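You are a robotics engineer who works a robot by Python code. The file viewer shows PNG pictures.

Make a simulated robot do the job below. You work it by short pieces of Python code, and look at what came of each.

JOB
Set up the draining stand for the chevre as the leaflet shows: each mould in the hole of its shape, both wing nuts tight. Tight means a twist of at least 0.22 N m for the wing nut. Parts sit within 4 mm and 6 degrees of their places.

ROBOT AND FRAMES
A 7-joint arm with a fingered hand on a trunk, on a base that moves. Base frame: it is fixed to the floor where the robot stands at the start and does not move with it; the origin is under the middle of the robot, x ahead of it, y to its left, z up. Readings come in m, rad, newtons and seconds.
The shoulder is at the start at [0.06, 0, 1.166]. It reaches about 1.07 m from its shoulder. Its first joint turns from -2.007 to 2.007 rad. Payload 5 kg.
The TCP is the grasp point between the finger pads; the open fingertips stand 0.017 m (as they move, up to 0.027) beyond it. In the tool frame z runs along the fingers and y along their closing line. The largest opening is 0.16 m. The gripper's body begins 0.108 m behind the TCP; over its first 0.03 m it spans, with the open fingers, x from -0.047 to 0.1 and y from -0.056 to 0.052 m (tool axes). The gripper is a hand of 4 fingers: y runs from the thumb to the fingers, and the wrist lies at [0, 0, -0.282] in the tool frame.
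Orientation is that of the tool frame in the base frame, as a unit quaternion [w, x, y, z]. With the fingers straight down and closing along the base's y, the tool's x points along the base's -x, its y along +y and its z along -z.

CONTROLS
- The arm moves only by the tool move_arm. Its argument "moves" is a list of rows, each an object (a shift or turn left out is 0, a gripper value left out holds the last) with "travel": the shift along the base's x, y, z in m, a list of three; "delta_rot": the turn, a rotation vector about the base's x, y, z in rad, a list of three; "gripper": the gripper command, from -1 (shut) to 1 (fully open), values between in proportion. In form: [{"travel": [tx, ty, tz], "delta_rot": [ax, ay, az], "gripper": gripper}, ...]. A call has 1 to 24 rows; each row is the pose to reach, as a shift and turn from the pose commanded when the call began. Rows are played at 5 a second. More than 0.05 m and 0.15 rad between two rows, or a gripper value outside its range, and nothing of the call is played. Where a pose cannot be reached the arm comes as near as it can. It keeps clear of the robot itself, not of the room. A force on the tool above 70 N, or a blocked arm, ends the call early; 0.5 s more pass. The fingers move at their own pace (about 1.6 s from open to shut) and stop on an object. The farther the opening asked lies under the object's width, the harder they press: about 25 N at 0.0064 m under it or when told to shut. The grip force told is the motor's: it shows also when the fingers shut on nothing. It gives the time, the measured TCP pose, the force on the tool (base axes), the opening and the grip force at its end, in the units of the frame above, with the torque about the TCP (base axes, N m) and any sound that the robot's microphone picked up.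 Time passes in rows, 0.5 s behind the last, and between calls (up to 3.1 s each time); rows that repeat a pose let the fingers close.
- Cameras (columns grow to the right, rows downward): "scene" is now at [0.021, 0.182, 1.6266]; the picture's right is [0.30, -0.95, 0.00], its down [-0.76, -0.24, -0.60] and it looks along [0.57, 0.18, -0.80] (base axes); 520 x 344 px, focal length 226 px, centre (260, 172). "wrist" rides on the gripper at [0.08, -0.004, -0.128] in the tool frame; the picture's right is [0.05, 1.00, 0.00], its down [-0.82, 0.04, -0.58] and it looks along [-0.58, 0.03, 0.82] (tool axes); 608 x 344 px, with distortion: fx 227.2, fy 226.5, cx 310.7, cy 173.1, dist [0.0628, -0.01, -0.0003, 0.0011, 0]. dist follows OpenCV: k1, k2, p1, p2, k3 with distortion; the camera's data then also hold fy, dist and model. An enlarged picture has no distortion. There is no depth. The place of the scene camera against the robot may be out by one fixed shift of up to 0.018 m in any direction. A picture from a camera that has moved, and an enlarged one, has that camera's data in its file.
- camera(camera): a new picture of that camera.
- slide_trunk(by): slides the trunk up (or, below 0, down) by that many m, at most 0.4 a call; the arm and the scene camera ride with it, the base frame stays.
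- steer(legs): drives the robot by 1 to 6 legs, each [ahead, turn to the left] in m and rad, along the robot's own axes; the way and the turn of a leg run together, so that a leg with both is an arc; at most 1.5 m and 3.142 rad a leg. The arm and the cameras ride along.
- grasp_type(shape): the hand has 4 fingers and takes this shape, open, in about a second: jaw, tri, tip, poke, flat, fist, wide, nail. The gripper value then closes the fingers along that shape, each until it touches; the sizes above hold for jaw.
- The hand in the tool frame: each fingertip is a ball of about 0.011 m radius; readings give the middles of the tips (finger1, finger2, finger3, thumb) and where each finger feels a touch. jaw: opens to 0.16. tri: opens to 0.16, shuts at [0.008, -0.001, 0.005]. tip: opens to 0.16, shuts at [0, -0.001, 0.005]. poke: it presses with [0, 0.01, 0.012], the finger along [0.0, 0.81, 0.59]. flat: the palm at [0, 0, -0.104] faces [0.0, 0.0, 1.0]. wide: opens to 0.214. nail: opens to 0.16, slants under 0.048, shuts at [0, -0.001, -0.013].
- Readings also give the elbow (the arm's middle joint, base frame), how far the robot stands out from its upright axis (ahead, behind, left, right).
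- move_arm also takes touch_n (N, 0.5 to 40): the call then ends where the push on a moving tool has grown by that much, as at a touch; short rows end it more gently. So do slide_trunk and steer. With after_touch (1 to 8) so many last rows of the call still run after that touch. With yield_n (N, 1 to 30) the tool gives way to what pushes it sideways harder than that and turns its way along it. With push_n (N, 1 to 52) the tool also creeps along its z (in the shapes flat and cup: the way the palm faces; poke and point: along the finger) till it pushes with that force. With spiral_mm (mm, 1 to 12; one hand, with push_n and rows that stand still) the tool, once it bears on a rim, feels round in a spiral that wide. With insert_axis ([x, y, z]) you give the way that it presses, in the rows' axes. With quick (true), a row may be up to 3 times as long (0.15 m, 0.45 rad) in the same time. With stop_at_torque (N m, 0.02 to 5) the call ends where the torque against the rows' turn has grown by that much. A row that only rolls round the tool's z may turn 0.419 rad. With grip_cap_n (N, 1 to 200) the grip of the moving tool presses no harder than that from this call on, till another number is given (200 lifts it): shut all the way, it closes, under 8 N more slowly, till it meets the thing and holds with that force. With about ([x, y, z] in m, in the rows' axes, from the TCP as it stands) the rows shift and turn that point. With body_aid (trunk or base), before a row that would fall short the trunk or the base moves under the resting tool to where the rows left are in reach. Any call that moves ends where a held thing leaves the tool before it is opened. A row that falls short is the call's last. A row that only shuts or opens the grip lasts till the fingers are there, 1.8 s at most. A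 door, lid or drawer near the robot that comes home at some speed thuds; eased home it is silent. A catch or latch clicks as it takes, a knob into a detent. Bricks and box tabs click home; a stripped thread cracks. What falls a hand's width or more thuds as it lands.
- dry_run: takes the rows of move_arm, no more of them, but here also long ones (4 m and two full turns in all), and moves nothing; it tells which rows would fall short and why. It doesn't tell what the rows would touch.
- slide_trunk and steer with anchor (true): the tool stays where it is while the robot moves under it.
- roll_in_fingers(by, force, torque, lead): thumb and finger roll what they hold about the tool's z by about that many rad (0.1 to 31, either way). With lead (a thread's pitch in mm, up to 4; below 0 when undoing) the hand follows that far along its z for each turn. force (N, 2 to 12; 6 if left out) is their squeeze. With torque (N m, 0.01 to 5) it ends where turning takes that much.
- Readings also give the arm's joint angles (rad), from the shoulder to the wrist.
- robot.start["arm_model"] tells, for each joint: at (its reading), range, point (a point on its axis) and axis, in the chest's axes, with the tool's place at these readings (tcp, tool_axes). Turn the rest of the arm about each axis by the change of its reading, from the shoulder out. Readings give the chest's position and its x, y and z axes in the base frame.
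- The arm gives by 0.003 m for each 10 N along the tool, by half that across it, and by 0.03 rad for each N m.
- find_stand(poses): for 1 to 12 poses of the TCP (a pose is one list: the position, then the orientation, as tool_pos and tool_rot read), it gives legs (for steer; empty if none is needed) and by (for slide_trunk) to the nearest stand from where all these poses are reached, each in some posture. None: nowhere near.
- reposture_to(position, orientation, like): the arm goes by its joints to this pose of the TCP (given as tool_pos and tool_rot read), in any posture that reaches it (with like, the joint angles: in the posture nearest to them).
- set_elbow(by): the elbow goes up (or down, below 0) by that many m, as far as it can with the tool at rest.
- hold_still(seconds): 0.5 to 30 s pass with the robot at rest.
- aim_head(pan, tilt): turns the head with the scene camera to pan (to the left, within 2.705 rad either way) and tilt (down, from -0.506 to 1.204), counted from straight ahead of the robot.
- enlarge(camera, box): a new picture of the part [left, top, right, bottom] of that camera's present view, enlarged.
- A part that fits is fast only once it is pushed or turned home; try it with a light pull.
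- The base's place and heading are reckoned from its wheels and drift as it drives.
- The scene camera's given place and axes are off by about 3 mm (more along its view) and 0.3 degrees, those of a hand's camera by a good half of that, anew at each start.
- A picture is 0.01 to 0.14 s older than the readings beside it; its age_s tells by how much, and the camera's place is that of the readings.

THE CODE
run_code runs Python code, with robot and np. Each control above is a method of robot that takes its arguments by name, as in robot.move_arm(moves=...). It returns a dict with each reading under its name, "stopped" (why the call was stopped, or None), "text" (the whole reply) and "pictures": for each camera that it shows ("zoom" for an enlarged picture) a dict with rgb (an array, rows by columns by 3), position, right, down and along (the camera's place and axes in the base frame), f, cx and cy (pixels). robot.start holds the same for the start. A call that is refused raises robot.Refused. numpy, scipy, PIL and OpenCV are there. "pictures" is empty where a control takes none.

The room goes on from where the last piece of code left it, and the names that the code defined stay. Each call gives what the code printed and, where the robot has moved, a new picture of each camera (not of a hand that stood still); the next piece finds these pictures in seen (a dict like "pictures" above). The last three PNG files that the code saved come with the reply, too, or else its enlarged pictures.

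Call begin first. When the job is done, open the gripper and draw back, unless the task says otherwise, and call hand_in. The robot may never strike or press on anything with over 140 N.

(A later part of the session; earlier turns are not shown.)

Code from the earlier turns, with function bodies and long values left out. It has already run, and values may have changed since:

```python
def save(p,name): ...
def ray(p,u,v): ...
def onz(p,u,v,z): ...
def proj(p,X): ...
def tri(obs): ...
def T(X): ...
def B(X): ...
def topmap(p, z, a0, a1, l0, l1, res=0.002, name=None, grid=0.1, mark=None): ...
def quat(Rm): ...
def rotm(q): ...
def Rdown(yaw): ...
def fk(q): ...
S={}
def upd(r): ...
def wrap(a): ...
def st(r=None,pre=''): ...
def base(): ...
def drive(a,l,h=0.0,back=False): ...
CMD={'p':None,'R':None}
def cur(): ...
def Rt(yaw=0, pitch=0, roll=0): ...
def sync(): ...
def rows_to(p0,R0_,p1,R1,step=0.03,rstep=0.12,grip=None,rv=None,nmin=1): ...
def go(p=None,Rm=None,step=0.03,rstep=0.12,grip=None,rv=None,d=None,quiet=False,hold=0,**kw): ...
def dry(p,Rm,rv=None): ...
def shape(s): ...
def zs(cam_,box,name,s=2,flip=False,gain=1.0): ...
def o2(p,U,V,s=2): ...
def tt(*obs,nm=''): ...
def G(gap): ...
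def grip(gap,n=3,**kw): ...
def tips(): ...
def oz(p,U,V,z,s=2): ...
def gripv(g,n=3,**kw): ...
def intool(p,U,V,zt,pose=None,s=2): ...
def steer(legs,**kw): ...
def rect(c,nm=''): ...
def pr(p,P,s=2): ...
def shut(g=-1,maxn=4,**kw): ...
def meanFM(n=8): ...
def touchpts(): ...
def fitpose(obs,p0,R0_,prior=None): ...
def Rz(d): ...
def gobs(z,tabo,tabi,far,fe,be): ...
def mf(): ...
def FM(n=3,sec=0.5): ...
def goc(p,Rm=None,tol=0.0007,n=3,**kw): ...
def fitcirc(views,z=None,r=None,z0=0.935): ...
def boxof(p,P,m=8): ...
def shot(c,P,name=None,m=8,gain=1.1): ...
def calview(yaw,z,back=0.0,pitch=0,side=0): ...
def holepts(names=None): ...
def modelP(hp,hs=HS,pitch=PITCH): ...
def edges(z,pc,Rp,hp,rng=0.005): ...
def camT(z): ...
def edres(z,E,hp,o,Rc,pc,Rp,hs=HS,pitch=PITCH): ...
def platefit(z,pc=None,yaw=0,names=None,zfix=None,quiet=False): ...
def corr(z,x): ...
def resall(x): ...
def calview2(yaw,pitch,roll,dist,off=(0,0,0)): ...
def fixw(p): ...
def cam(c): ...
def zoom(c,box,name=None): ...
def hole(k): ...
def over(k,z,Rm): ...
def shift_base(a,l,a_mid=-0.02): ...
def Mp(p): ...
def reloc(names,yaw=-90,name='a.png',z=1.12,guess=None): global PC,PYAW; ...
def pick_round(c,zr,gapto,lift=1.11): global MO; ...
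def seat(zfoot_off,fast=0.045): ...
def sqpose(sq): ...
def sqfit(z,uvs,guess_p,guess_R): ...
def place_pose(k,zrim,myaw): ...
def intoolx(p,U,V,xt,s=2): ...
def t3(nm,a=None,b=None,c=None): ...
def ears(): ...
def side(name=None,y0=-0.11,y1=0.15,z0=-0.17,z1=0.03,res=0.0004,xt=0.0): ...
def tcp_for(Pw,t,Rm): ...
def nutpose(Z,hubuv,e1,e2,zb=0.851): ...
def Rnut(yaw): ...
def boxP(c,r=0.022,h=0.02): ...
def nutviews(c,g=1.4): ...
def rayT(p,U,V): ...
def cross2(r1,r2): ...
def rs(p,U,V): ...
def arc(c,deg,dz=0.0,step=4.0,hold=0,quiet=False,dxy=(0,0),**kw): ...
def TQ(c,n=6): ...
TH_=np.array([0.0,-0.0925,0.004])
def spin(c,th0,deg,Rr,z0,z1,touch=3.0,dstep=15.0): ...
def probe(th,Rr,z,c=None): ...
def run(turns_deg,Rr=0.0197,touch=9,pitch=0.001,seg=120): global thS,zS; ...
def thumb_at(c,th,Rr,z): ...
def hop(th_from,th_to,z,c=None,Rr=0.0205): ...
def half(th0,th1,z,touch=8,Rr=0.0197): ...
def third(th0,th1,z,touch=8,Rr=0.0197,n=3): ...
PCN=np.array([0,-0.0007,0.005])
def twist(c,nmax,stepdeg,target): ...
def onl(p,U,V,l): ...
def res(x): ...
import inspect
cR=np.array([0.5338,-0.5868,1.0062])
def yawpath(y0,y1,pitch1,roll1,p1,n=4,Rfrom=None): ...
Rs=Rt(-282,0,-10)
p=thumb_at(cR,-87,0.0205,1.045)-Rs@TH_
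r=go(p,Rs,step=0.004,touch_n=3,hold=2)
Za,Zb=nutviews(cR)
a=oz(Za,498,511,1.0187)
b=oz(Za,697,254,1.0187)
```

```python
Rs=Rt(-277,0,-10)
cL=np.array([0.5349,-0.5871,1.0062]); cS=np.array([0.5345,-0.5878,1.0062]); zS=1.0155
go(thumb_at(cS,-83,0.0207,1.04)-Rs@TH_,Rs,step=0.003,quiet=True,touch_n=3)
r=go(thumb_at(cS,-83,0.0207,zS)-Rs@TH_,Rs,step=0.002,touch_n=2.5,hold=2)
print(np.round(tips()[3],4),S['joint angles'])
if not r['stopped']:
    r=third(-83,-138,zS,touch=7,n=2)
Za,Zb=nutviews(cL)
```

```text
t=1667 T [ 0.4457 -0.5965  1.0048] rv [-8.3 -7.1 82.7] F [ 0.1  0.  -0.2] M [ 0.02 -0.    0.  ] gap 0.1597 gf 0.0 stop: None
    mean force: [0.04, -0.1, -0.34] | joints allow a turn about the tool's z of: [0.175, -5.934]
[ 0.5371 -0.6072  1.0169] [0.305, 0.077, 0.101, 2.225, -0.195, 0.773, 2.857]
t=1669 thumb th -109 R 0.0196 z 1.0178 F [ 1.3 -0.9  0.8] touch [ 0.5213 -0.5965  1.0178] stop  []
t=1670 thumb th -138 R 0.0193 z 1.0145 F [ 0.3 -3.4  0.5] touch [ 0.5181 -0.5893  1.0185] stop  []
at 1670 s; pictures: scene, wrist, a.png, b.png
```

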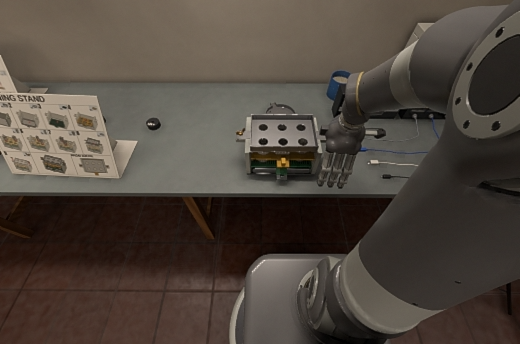

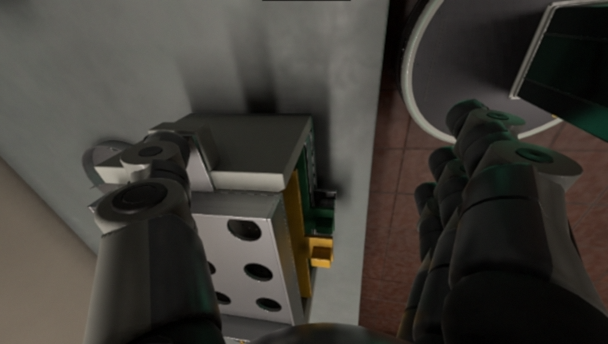

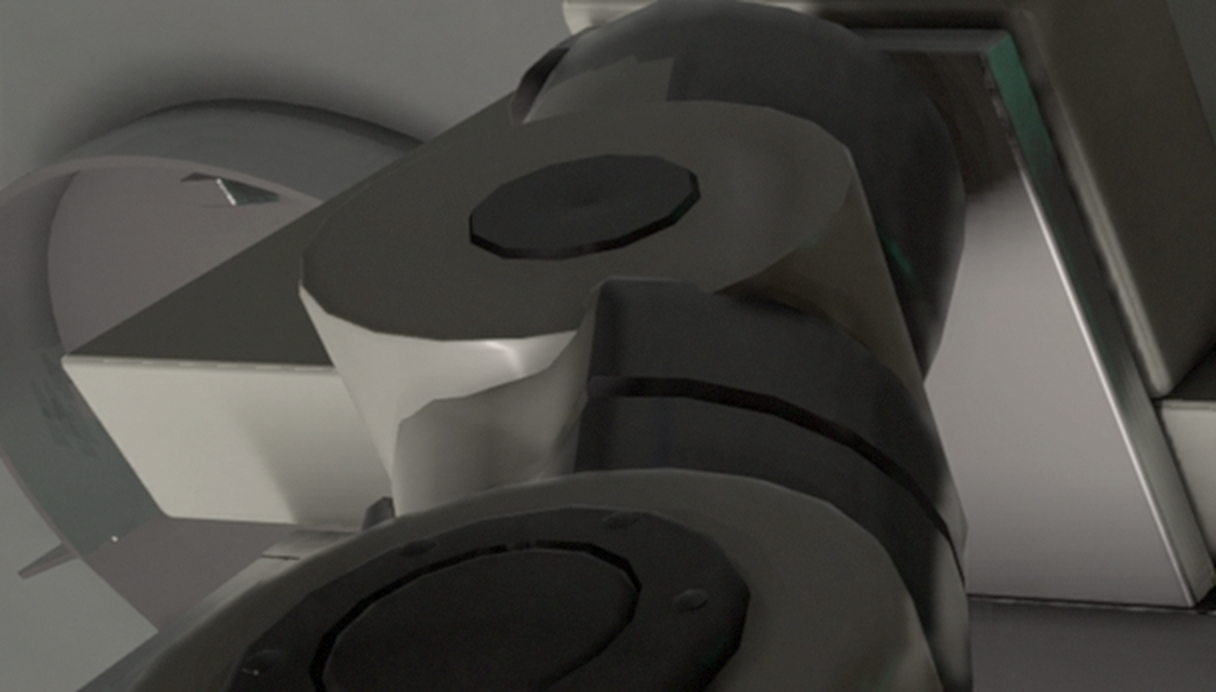

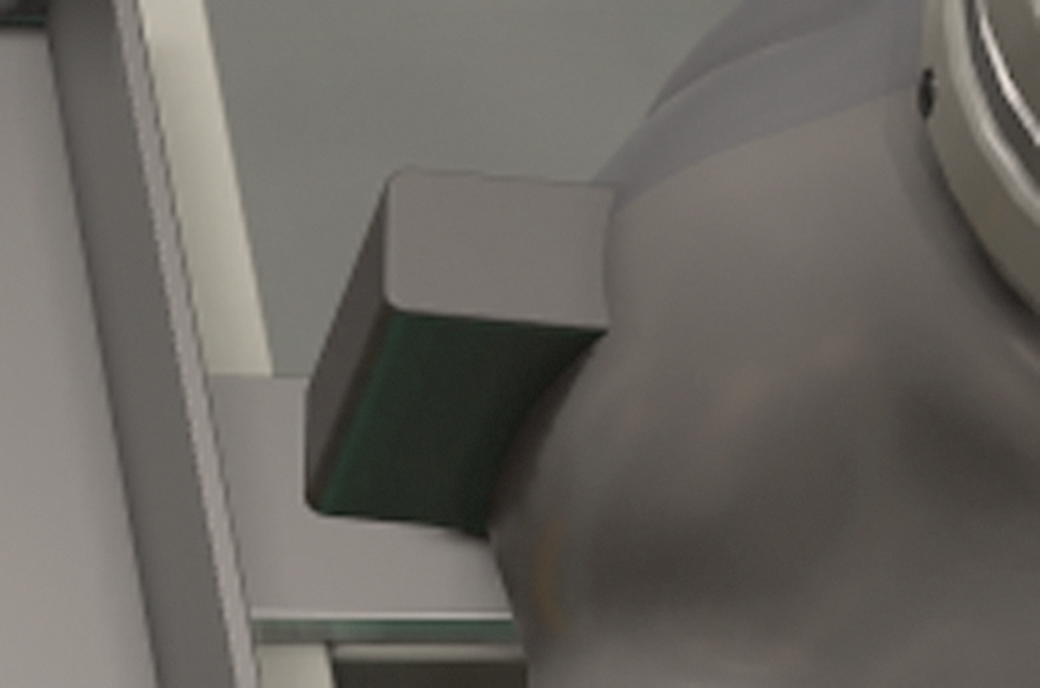

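```python
go(thumb_at(cS,-130,0.0225,zS+0.001)-Rs@TH_,Rs,step=0.002,quiet=True)
go(d=[0,0,0.026],step=0.007,quiet=True)
go(thumb_at(cS,56,0.0205,zS+0.026)-Rs@TH_,Rs,step=0.008,hold=2)
print(S['joint angles'],np.round(tips(),4))
Za,Zb=nutviews(cL)
```

```text
t=1674 T [ 0.4555 -0.5584  1.0307] rv [-8.1 -7.  83. ] F [ 0.1  0.3 -0.2] M [ 0.03  0.04 -0.03] gap 0.1597 gf 0.2 stop: None
    mean force: [-0.01, 0.18, -0.07] | joints allow a turn about the tool's z of: [0.0, -5.934]
[0.248, 0.044, 0.143, 2.189, -0.244, 0.859, 2.95] [[ 0.3644 -0.5774  1.0089]
 [ 0.3683 -0.5475  1.0104]
 [ 0.3705 -0.5189  1.0082]
 [ 0.5466 -0.5691  1.0421]]
at 1674 s; pictures: scene, wrist, a.png, b.png
```

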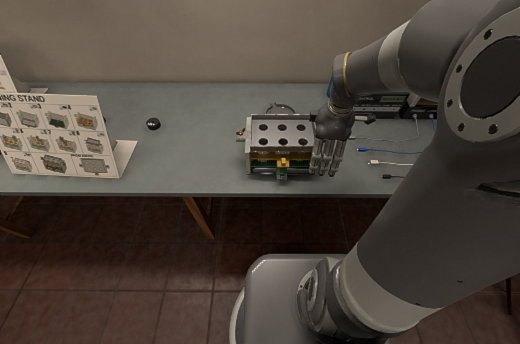

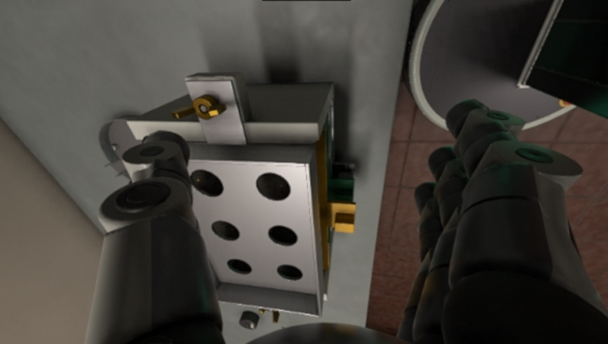

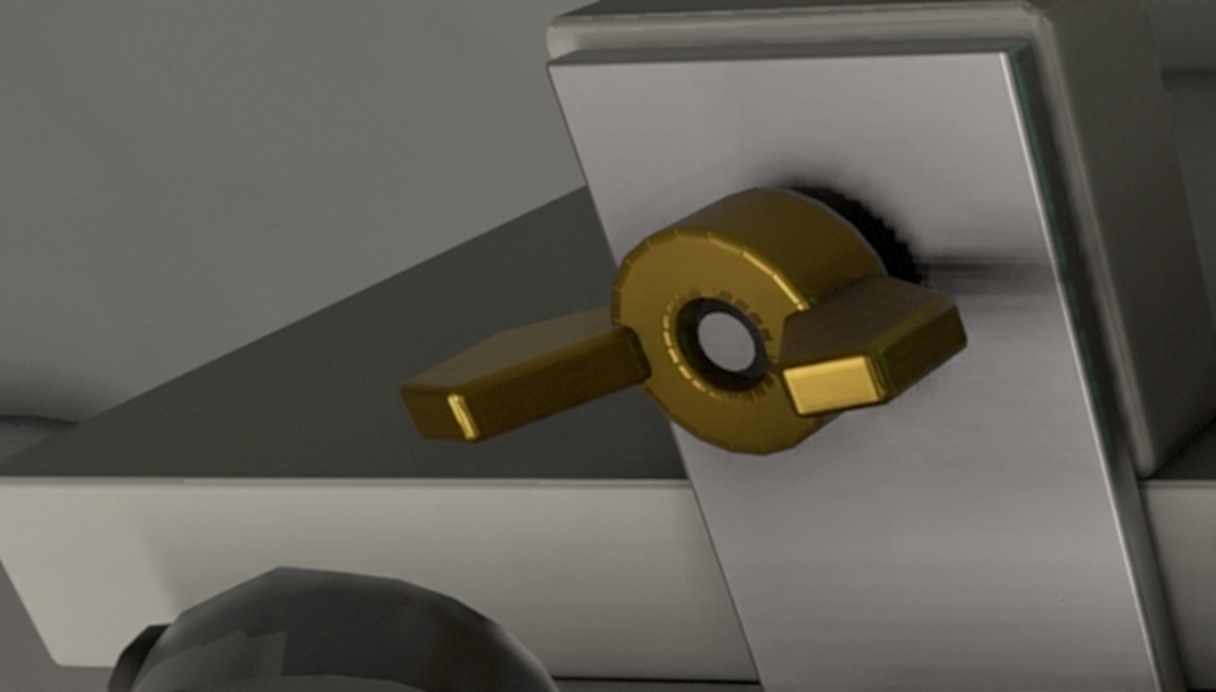

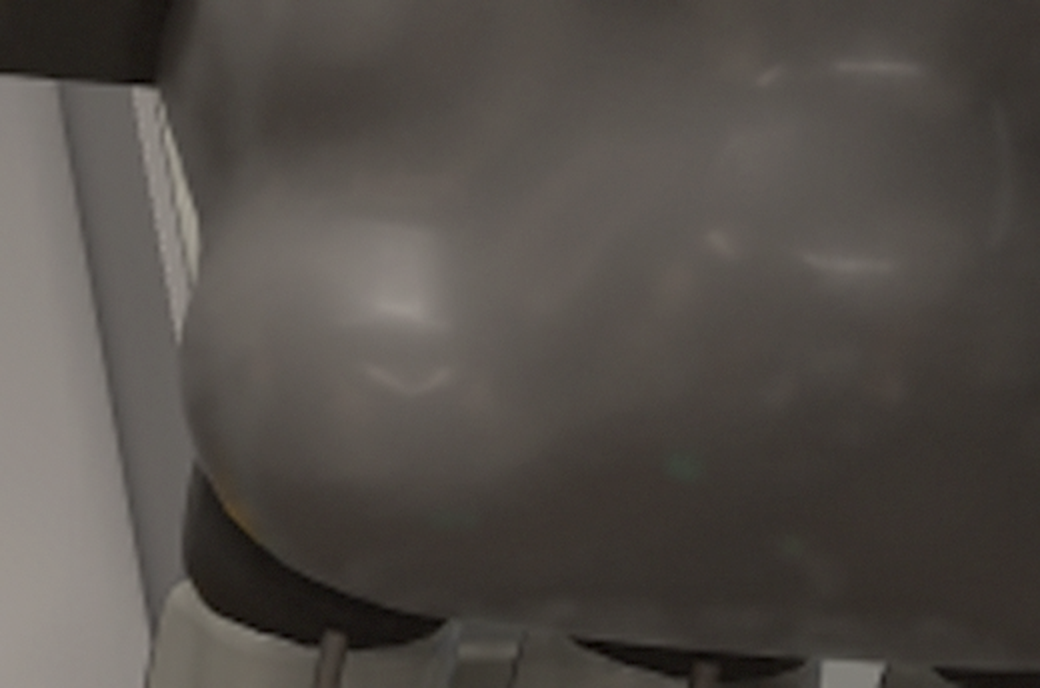

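```python
a=oz(Za,458,415,1.0187); b=oz(Za,878,378,1.0187); print((a+b)/2,np.linalg.norm(a-b),np.degrees(np.arctan2(*(a-b)[[1,0]])), oz(Za,720,342,1.008))
r=go(thumb_at(cS,56,0.0205,zS)-Rs@TH_,Rs,step=0.003,touch_n=2.5,hold=1)
if not r['stopped']:
    r=third(56,-140,zS,touch=7)
    zS-=0.0005
```

```text
[ 0.5306 -0.5862  1.0187] 0.031056252949453494 3.9421724100985998 [ 0.5331 -0.5863  1.008 ]
 t=1677 T [ 0.4545 -0.5587  1.0047] rv [-8.2 -7.1 83. ] F [-0.  -0.2 -0.2] M [-0.01  0.02  0.02] gap 0.1597 gf 0.0 stop: None
    joints allow a turn about the tool's z of: [0.0, -6.109]
t=1680 thumb th -2 R 0.0208 z 1.0181 F [2.5 2.5 0.8] touch [ 0.5433 -0.5947  1.0194] stop  []
t=1684 thumb th -73 R 0.0205 z 1.0163 F [ 2.6 -0.3  2.3] touch [ 0.53   -0.6011  1.0189] stop  []
t=1688 thumb th -139 R 0.0209 z 1.0154 F [ 0.9 -1.2  1.2] touch [ 0.5165 -0.5907  1.0178] stop  []
at 1688 s; pictures: scene, wrist
```

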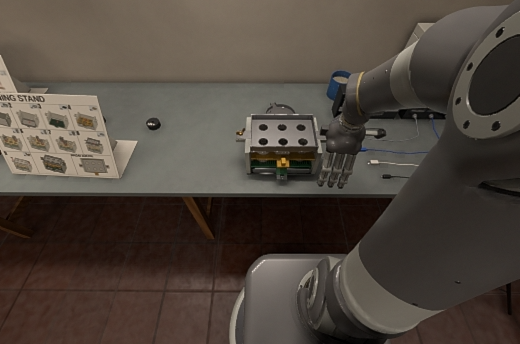

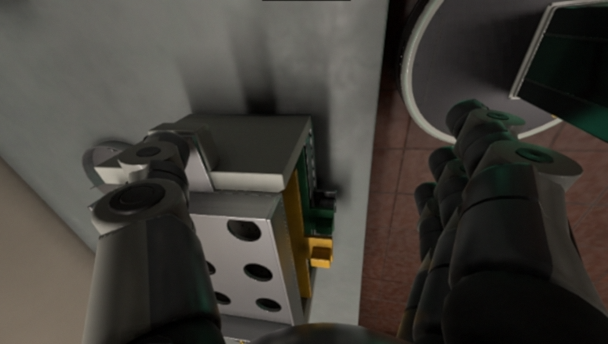

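```python
zS=1.014; cS=np.array([0.5340,-0.5877,1.0062]); nhalf=1
for k in range(3):
    r=hop(-132,57,zS)
    if r['stopped']: break
    r=third(57,-140,zS,touch=7)
    if r['stopped']: break
    zS-=0.0005; nhalf+=1
print(nhalf,zS)
if not r['stopped']:
    go(thumb_at(cS,-132,0.0225,zS+0.001)-Rs@TH_,Rs,step=0.002,quiet=True)
    go(d=[0,0,0.026],step=0.007,quiet=True)
    go(thumb_at(cS,57,0.0205,zS+0.026)-Rs@TH_,Rs,step=0.008,hold=2)
Za,Zb=nutviews(cL)
```

```text
t=1698 thumb th -1 R 0.0212 z 1.0157 F [0.4 2.6 0.5] touch [ 0.5436 -0.5934  1.0192] stop  []
t=1702 thumb th -72 R 0.0203 z 1.0159 F [2.2 0.3 0.1] touch [ 0.529  -0.6001  1.0187] stop  []
t=1706 thumb th -139 R 0.0205 z 1.0155 F [ 0.4 -1.2 -0.3] touch [ 0.5171 -0.5899  1.0181] stop  []
t=1716 thumb th -2 R 0.0221 z 1.0149 F [2.1 2.5 1.5] touch [ 0.5451 -0.5933  1.0197] stop  []
t=1720 thumb th -71 R 0.0213 z 1.0144 F [ 2.1 -0.7  1.5] touch [ 0.5287 -0.6009  1.0188] stop  []
t=1724 thumb th -136 R 0.0193 z 1.0147 F [ 0.9 -1.8 -0.2] touch [ 0.5193 -0.5905  1.0167] stop  []
t=1734 thumb th -3 R 0.0230 z 1.0158 F [1.6 3.  0.8] touch [ 0.5453 -0.5949  1.0187] stop  []
t=1738 thumb th -72 R 0.0209 z 1.0144 F [ 1.3 -0.5  1.7] touch [ 0.5294 -0.5997  1.0183] stop  []
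t=1741 thumb th -139 R 0.0223 z 1.0110 F [ 0.6 -1.5 -1.1] touch [ 0.5166 -0.5913  1.0154] stop  []
4 1.0125000000000002
 t=1745 T [ 0.4524 -0.5581  1.0264] rv [-8.2 -7.1 82.7] F [ 0.  -0.4 -0.8] M [0.01 0.   0.01] gap 0.159 gf 0.1 stop: None
    mean force: [0.41, -0.63, -0.32] | joints allow a turn about the tool's z of: [0.0, -5.934]
at 1745 s; pictures: scene, wrist, a.png, b.png
```

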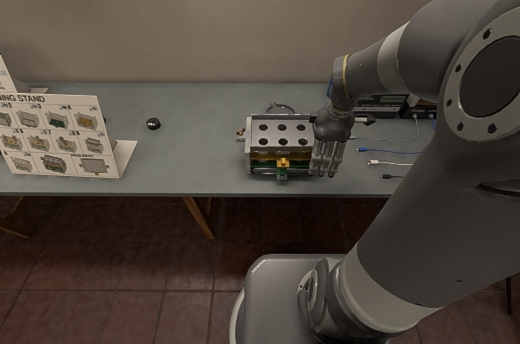

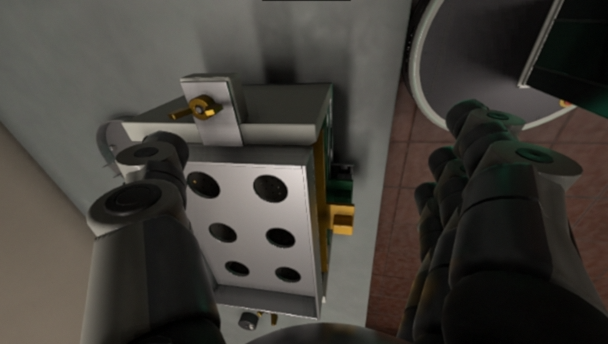

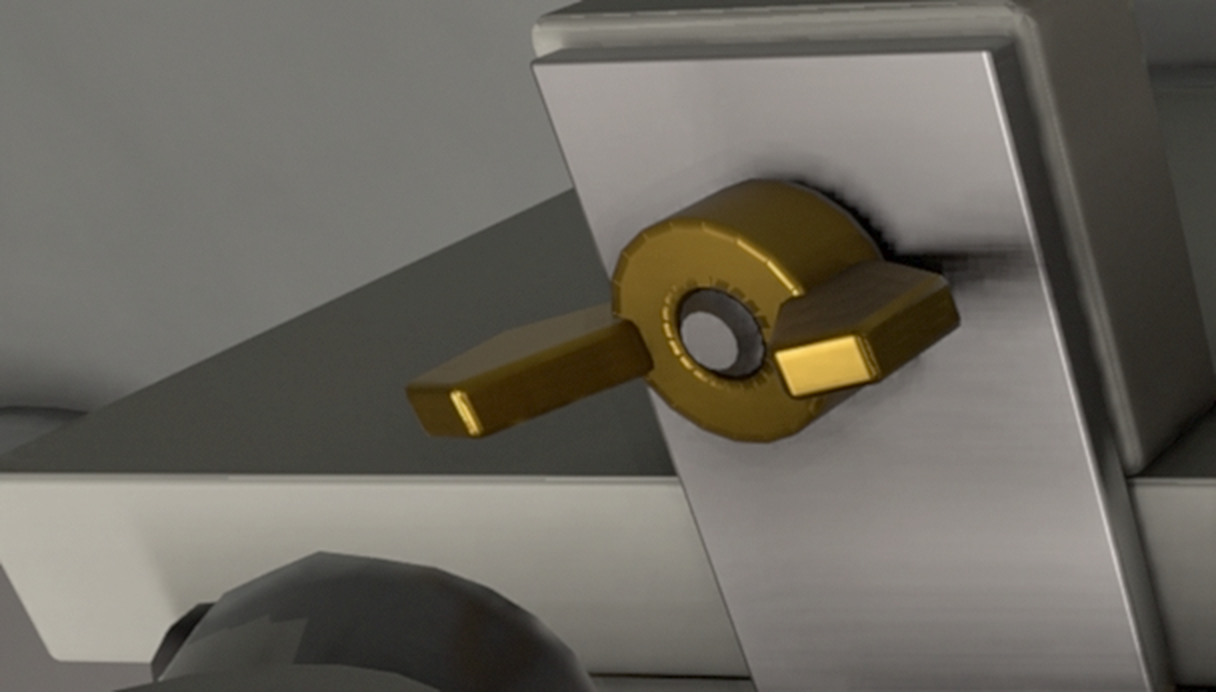

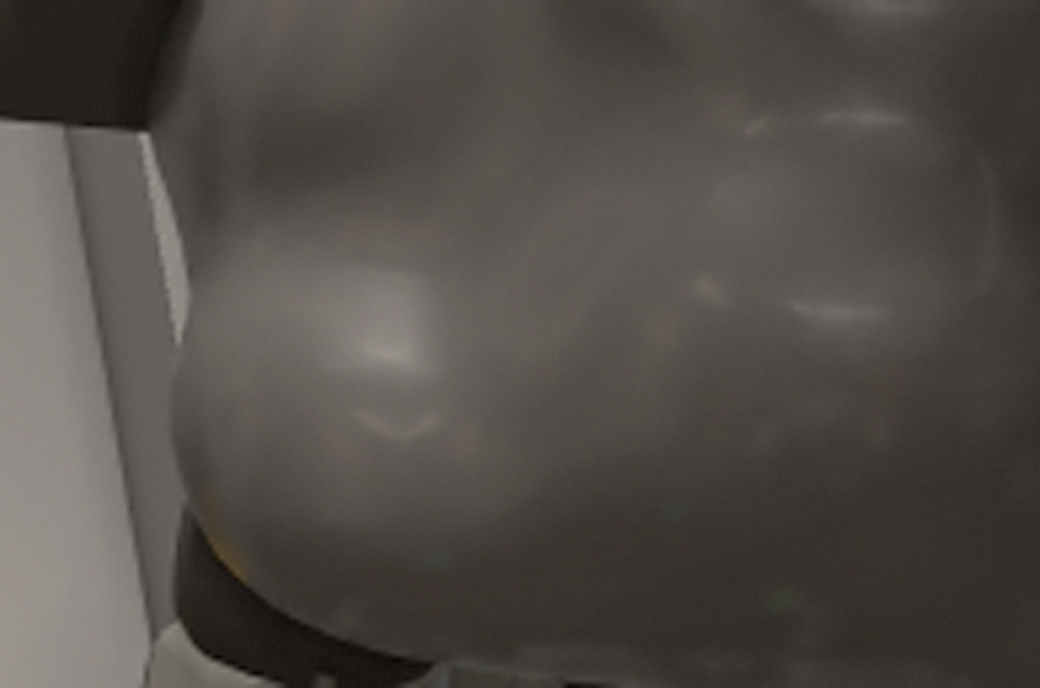

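```python
r=go(thumb_at(cS,57,0.0205,zS)-Rs@TH_,Rs,step=0.003,touch_n=2.5,quiet=True)
for k in range(5):
    if k>0: r=hop(-132,57,zS)
    if r['stopped']: break
    r=third(57,-140,zS,touch=7)
    if r['stopped']: break
    zS-=0.0005; nhalf+=1
print(nhalf,zS); st(r)
Za,Zb=nutviews(cL)
```

```text
t=1751 thumb th -2 R 0.0198 z 1.0136 F [0.2 3.5 1.3] touch [ 0.5435 -0.5963  1.0192] stop  []
t=1755 thumb th -73 R 0.0192 z 1.0132 F [ 1.2 -1.2  1.8] touch [ 0.5286 -0.5987  1.0172] stop  []
t=1759 thumb th -135 R 0.0204 z 1.0122 F [ 0.1 -1.3  0.1] touch [ 0.5176 -0.5907  1.0148] stop  []
t=1769 thumb th -0 R 0.0211 z 1.0140 F [1.  3.  1.5] touch [ 0.544  -0.5946  1.0176] stop  []
t=1773 thumb th -70 R 0.0207 z 1.0126 F [ 2.3 -0.   1.3] touch [ 0.5296 -0.6007  1.0154] stop  []
t=1777 thumb th -139 R 0.0205 z 1.0115 F [ 0.5 -1.2  0.4] touch [ 0.5168 -0.5901  1.0157] stop  []
t=1787 thumb th -1 R 0.0218 z 1.0137 F [1.5 1.9 1.4] touch [ 0.5446 -0.5942  1.0182] stop  []
t=1791 thumb th -72 R 0.0207 z 1.0131 F [ 3.3 -0.2  1.2] touch [ 0.5291 -0.5998  1.0166] stop  []
t=1794 thumb th -138 R 0.0197 z 1.0096 F [ 2.2 -2.5  0.3] touch [ 0.5178 -0.5897  1.013 ] stop  []
t=1804 thumb th 4 R 0.0209 z 1.0115 F [0.6 3.6 1. ] touch [ 0.5435 -0.5937  1.0162] stop  []
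t=1808 thumb th -64 R 0.0212 z 1.0132 F [ 2.3 -0.   2.9] touch [ 0.532  -0.6     1.0163] stop  []
t=1812 thumb th -136 R 0.0236 z 1.0098 F [ 2.8 -6.4  1.1] touch [ 0.5186 -0.5937  1.0101] stop  []
 t=1818 T [ 0.4538 -0.5572  1.0107] rv [-8.5 -7.4 83. ] F [-0.3  0.3  0.4] M [ 0.   -0.08  0.04] gap 0.1595 gf 0.1 stop: stopped in row 7: the force on the tool changed by as much as was asked; the commanded pose now lies on the row's line, as far along as the tool got
    touch: [-, -, -, [0.0088, -0.0942, 0.012]] | joints allow a turn about the tool's z of: [0.0, -6.283] | stopped in row 7: the force on the tool changed by as much as was asked; the commanded pose now lies on the row's line, as far along as the tool got
8 1.0105000000000004
 t=1818 T [ 0.4538 -0.5572  1.0107] rv [-8.5 -7.4 83. ] F [-0.3  0.3  0.4] M [ 0.   -0.08  0.04] gap 0.1595 gf 0.1 stop: stopped in row 7: the force on the tool changed by as much as was asked; the commanded pose now lies on the row's line, as far along as the tool got
    touch: [-, -, -, [0.0088, -0.0942, 0.012]] | joints allow a turn about the tool's z of: [0.0, -6.283] | stopped in row 7: the force on the tool changed by as much as was asked; the commanded pose now lies on the row's line, as far along as the tool got
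at 1818 s; pictures: scene, wrist, a.png, b.png
```

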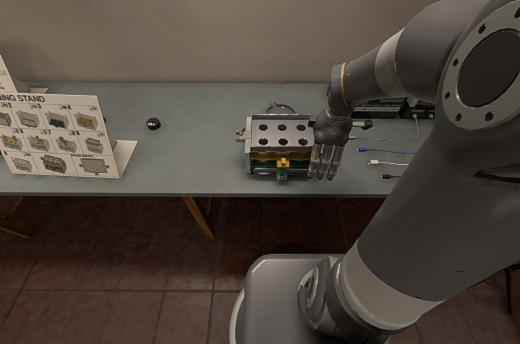

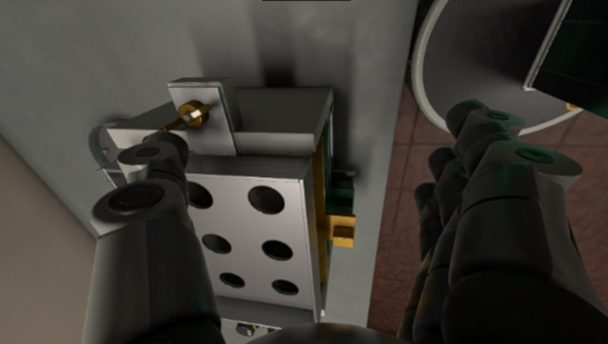

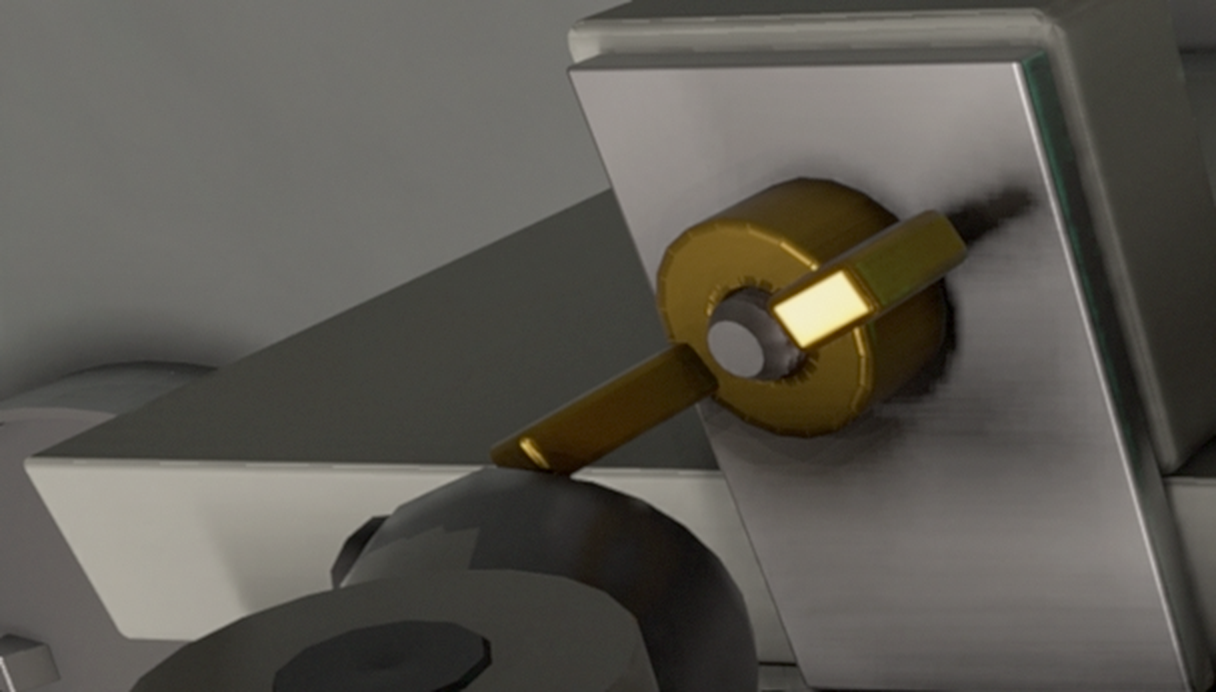

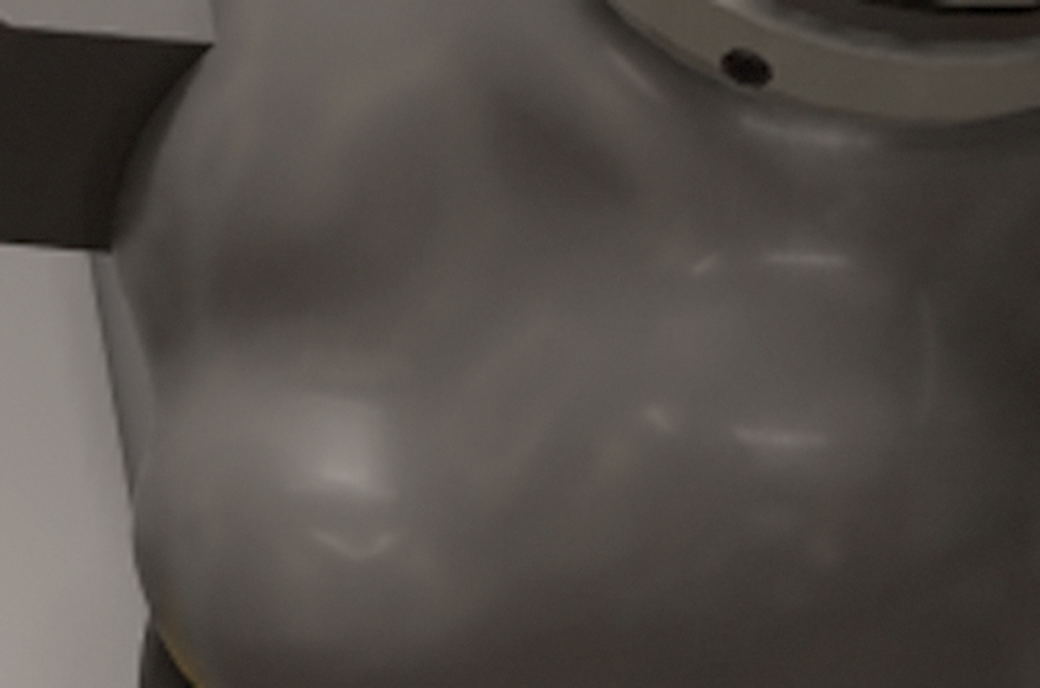

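```python
go(d=[0,0,0.02],step=0.004,hold=2)
upd(robot.hold_still(seconds=0.5))
Za,Zb=nutviews(cL)
```

```text
t=1819 T [ 0.4546 -0.5588  1.0316] rv [-8.5 -7.2 82.9] F [ 0.5  0.1 -0.1] M [-0.    0.01 -0.04] gap 0.1595 gf 0.0 stop: None
    mean force: [0.45, 0.21, 0.13] | joints allow a turn about the tool's z of: [0.0, -5.934]
at 1820 s; pictures: scene, wrist, a.png, b.png
```

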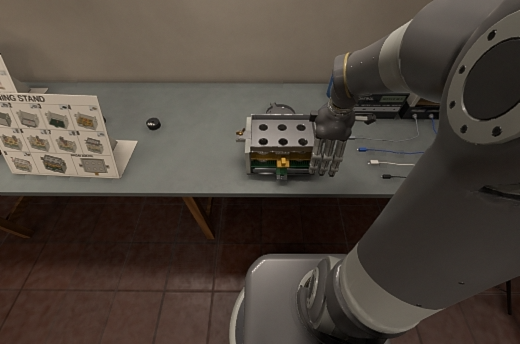

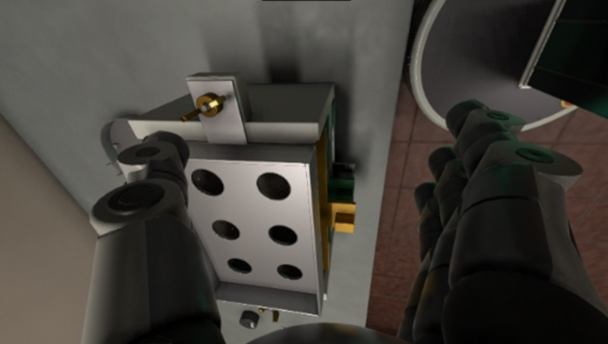

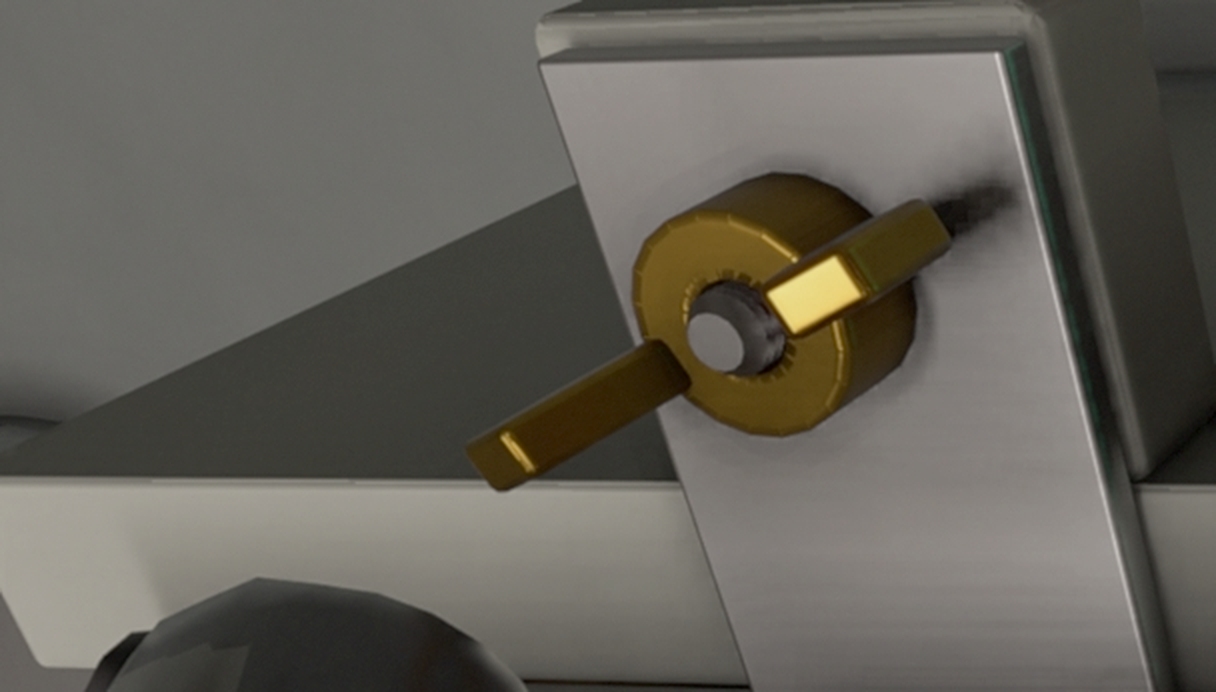

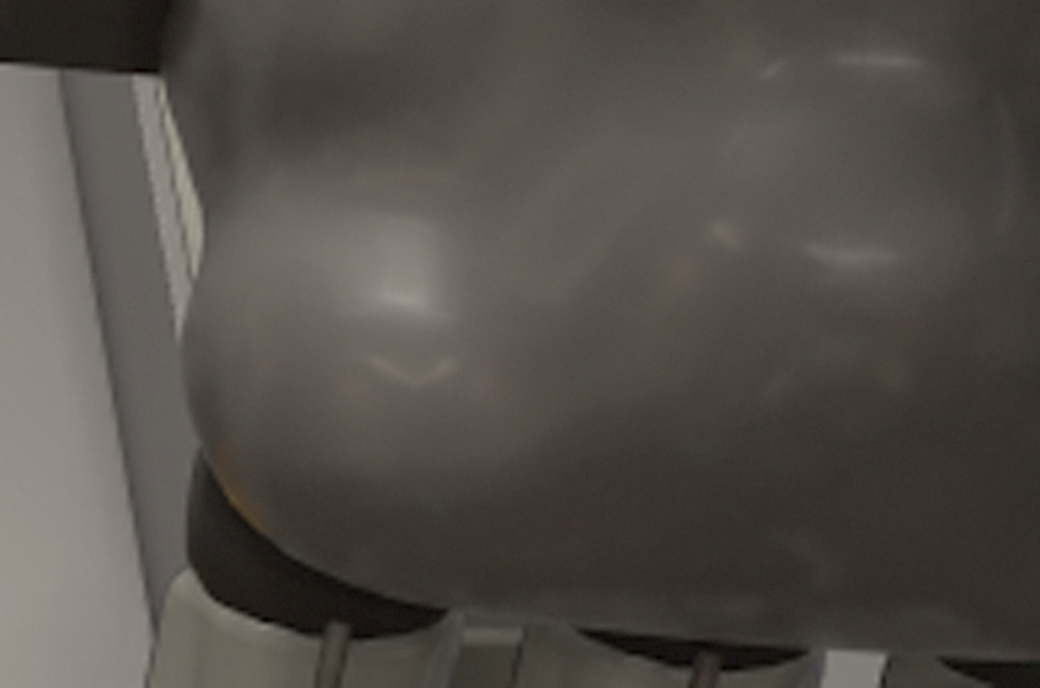

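```python
a=oz(Za,517,452,1.0145); b=oz(Za,856,273,1.0145); print((a+b)/2,np.linalg.norm(a-b),np.degrees(np.arctan2(*(a-b)[[1,0]])), oz(Za,716,342,1.0062), oz(Za,741,323,1.0038))
go(d=[0,0,0.07],step=0.012,quiet=True)
Rc_=Rt(-228,18,2)
cR=np.array([0.5335,-0.5868,1.0062])
p=np.array([cR[0],cR[1],1.11])-Rc_@PCN
dry(p,Rc_)
dry(np.array([cR[0],cR[1],1.012])-Rc_@PCN,Rc_)
dry(np.array([cR[0],cR[1],1.012])-Rz(-40)@Rc_@PCN,Rz(-40)@Rc_)
r=go(p,Rc_,step=0.01,rstep=0.08,touch_n=6)
shape('tip'); grip(0.032,n=8,grip_cap_n=18)
print(np.round(tips(),4))
```

```text
[ 0.5317 -0.5867  1.0145] 0.031164786774441865 21.880104155185805 [ 0.5346 -0.5855  1.0062] [ 0.5339 -0.5861  1.0038]
every row is in reach
fingertips at the last pose, as now bent (base frame): [[0.796, -0.224, 1.101], [0.768, -0.22, 1.111], [0.74, -0.216, 1.12], [0.798, -0.039, 1.107]]
every row is in reach
fingertips at the last pose, as now bent (base frame): [[0.796, -0.224, 1.003], [0.768, -0.22, 1.013], [0.74, -0.216, 1.022], [0.798, -0.039, 1.009]]
every row is in reach
fingertips at the last pose, as now bent (base frame): [[0.733, -0.211, 1.003], [0.714, -0.189, 1.013], [0.695, -0.168, 1.022], [0.853, -0.07, 1.009]]
 t=1826 T [ 0.5349 -0.5895  1.1145] rv [ 22.   -6.7 130.7] F [ 0.6  0.6 -0.8] M [-0.01 -0.01 -0.01] gap 0.1595 gf 0.0 stop: None
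    joints allow a turn about the tool's z of: [1.571, -5.061]
 t=1826 T [ 0.5334 -0.5892  1.116 ] rv [ 22.   -6.7 130.6] F [0.1 0.2 0.8] M [-0.02  0.01 -0.03] gap 0.159 gf 0.1 stop: None
[[0.0305, 0.1238, -0.0137], [-0.0005, 0.0901, 0.005], [-0.0294, 0.1225, -0.0132], [-0.0001, -0.0927, 0.0044]]
 t=1830 T [ 0.5335 -0.5892  1.116 ] rv [ 22.   -6.7 130.6] F [ 0.  -0.8  0.5] M [ 0.02 -0.    0.01] gap 0.0313 gf 0.0 stop: None
    mean force: [0.07, 0.15, -0.11] | joints allow a turn about the tool's z of: [1.571, -5.061]
   tips [[0.0293, 0.1251, -0.0146], [0.0007, 0.0259, 0.007], [-0.0299, 0.1242, -0.0155], [-0.0007, -0.029, 0.0038]]
[[ 0.463  -0.6972  1.1255]
 [ 0.5132 -0.6057  1.1101]
 [ 0.4266 -0.6547  1.1448]
 [ 0.5536 -0.5684  1.1115]]
at 1830 s; pictures: scene, wrist
```

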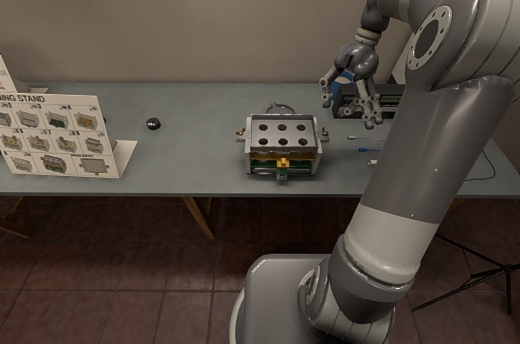

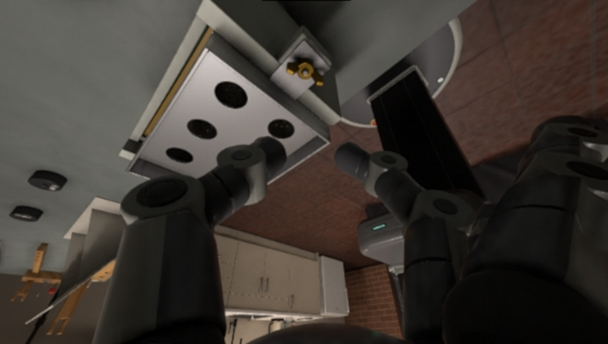

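```python
Rc_=Rt(-226,18,2)
PC2=np.array([0,-0.0012,0.005])
r=goc(np.array([cR[0],cR[1],1.036])-Rc_@PC2,Rc_,step=0.004,touch_n=2.5)
upd(robot.hold_still(seconds=0.5)); print(np.round(tips(),4))
Za=shot('wrist',[cR+np.array([x,y,z]) for x in(-0.03,0.03) for y in (-0.03,0.04) for z in (-0.014,0.03)],'a.png',m=1,gain=1.4)
Zb=shot('scene',[cR+np.array([x,y,z]) for x in(-0.04,0.04) for y in (-0.04,0.05) for z in (-0.014,0.05)],'b.png',m=1,gain=1.4)
```

```text
t=1837 T [ 0.5345 -0.5884  1.0428] rv [ 22.5  -6.4 132.5] F [0.1 0.1 0.9] M [-0.02  0.03  0.02] gap 0.0313 gf 0.0 stop: None
    joints allow a turn about the tool's z of: [2.793, -5.061]
[[ 0.4677 -0.6988  1.0524]
 [ 0.5146 -0.6056  1.037 ]
 [ 0.4298 -0.6577  1.0718]
 [ 0.5537 -0.567   1.0383]]
at 1837 s; pictures: scene, wrist, a.png, b.png
```

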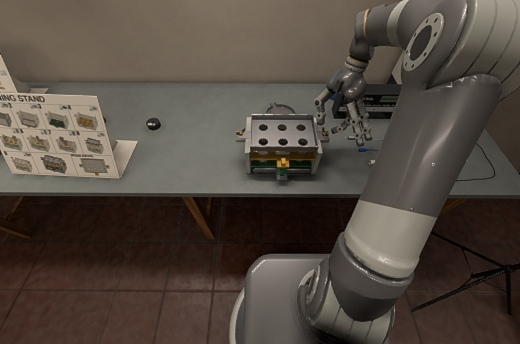

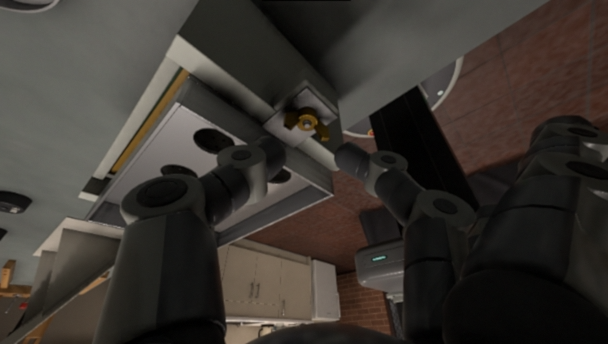

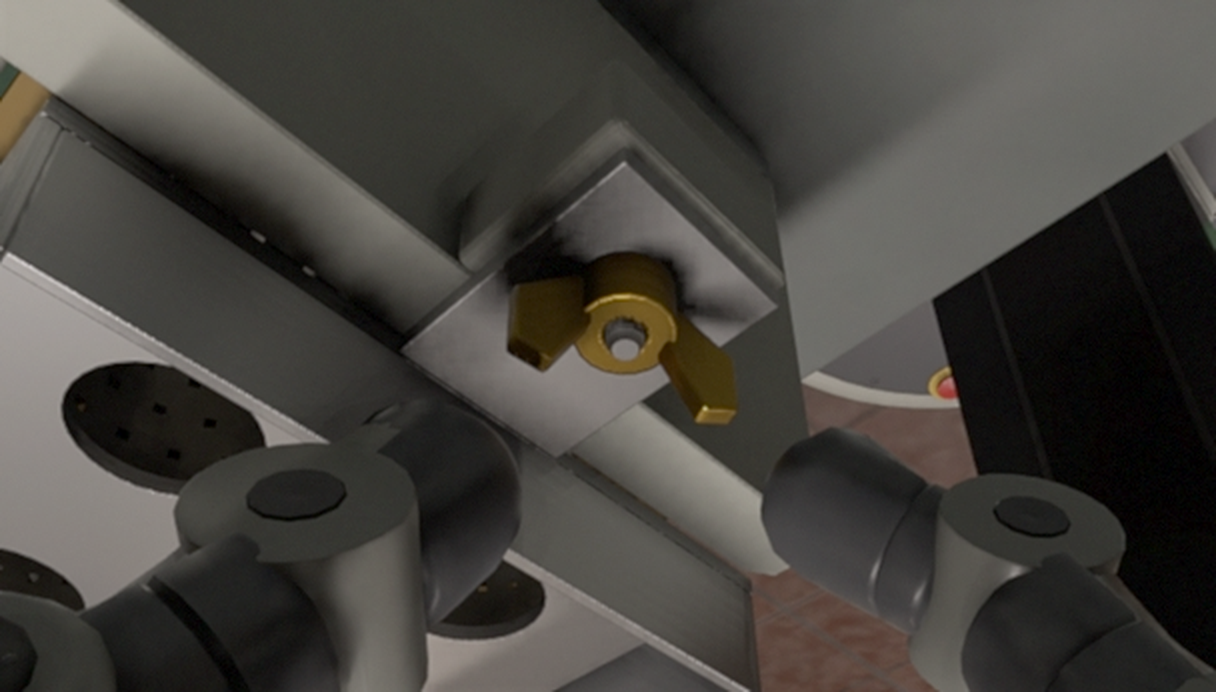

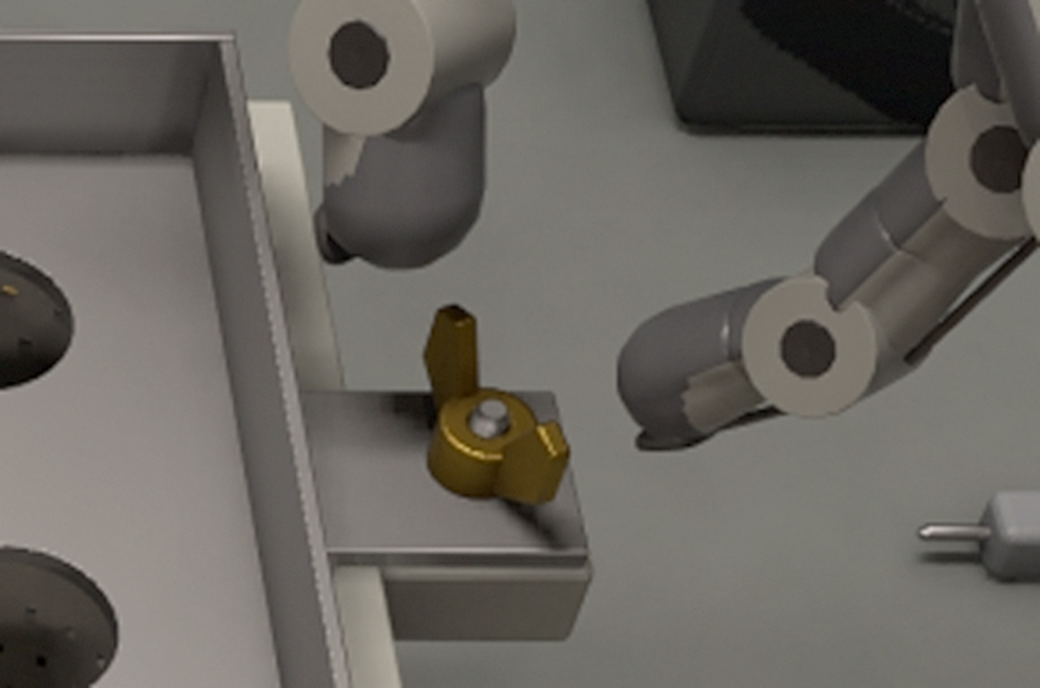

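```python
print(oz(Za,625,347,1.0062), oz(Za,626,332,1.0038)); 
a=oz(Za,525,352,1.0145); b=oz(Za,715,414,1.0145); print((a+b)/2,np.linalg.norm(a-b),np.degrees(np.arctan2(*(a-b)[[1,0]])))
print(cross2(rayT(Za,625,347) if False else (T(Za['position']),(oz(Za,625,347,1.0)-T(Za['position']))/np.linalg.norm(oz(Za,625,347,1.0)-T(Za['position']))),(T(Zb['position']),(oz(Zb,491,411,1.0)-T(Zb['position']))/np.linalg.norm(oz(Zb,491,411,1.0)-T(Zb['position'])))))
```

```text
[ 0.5333 -0.5851  1.0062] [ 0.5337 -0.5858  1.0038]
[ 0.5339 -0.585   1.0145] 0.030074572680273044 22.022205395877094
(array([ 0.5361, -0.5847,  1.0091]), [np.float64(2.3069631663311054), np.float64(2.306963166331103)])
at 1837 s; pictures: none, as the robot has not moved
```

```python
cR=np.array([0.5336,-0.5857,1.0062])
Rc_=Rt(-230,22,0)
grip(0.035,n=3)
t=np.array(S['fingertips']); PC2=(t[1]+t[3])/2; PC2[0]=0; print(PC2)
r=goc(np.array([cR[0],cR[1],1.036])-Rc_@PC2,Rc_,step=0.003,rstep=0.03,touch_n=2.5)
off=CMD['p']-cur()[0]; print('off',off)
r=go(d=[0,0,-0.0245],step=0.0015,touch_n=2.0,hold=2)
upd(robot.hold_still(seconds=0.5)); print(np.round(tips(),4), mf(), touchpts())
def views2():
    Za=shot('wrist',[cR+np.array([x,y,z]) for x in(-0.03,0.03) for y in (-0.03,0.04) for z in (-0.014,0.02)],'a.png',m=1,gain=1.4)
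    Zb=shot('scene',[cR+np.array([x,y,z]) for x in(-0.04,0.04) for y in (-0.04,0.05) for z in (-0.014,0.04)],'b.png',m=1,gain=1.4)
    return Za,Zb
Za,Zb=views2()
```

```text
t=1838 T [ 0.5343 -0.5885  1.0428] rv [ 22.5  -6.4 132.5] F [ 0.7 -0.1  0.3] M [0.01 0.03 0.  ] gap 0.0342 gf 0.1 stop: None
    mean force: [-0.04, 0.16, 0.01] | joints allow a turn about the tool's z of: [2.793, -5.061]
   tips [[0.0293, 0.1251, -0.0146], [-0.0004, 0.0283, 0.0067], [-0.0299, 0.1242, -0.0155], [0.0002, -0.0297, 0.0036]]
[ 0.     -0.0007  0.0052]
 t=1841 T [ 0.5341 -0.5891  1.0423] rv [ 25.2 -11.2 127.7] F [0.9 0.  0. ] M [-0.    0.01 -0.05] gap 0.0343 gf 0.1 stop: None
    joints allow a turn about the tool's z of: [2.793, -5.061]
off [-0.0015  0.0022 -0.0005]
 t=1846 T [ 0.5322 -0.5889  1.0181] rv [ 25.2 -11.2 127.8] F [0.8 2.  1.2] M [-0.01 -0.04  0.02] gap 0.0336 gf 0.0 stop: stopped in row 19: the force on the tool changed by as much as was asked; the commanded pose now lies on the row's line, as far along as the tool got
    mean force: [-0.69, 1.47, 0.8] | touch: [-, -, -, [0.0042, -0.0216, 0.0025]] | joints allow a turn about the tool's z of: [2.793, -5.236] | stopped in row 19: the force on the tool changed by as much as was asked; the commanded pose now lies on the row's line, as far along as the tool got
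[[ 0.4573 -0.694   1.0214]
 [ 0.5088 -0.6046  1.0122]
 [ 0.4232 -0.6515  1.0446]
 [ 0.5551 -0.5688  1.0145]] [0.8833 2.4111 0.71  ] [None, None, None, array([ 0.5515, -0.5781,  1.0145])]
at 1846 s; pictures: scene, wrist, a.png, b.png
```

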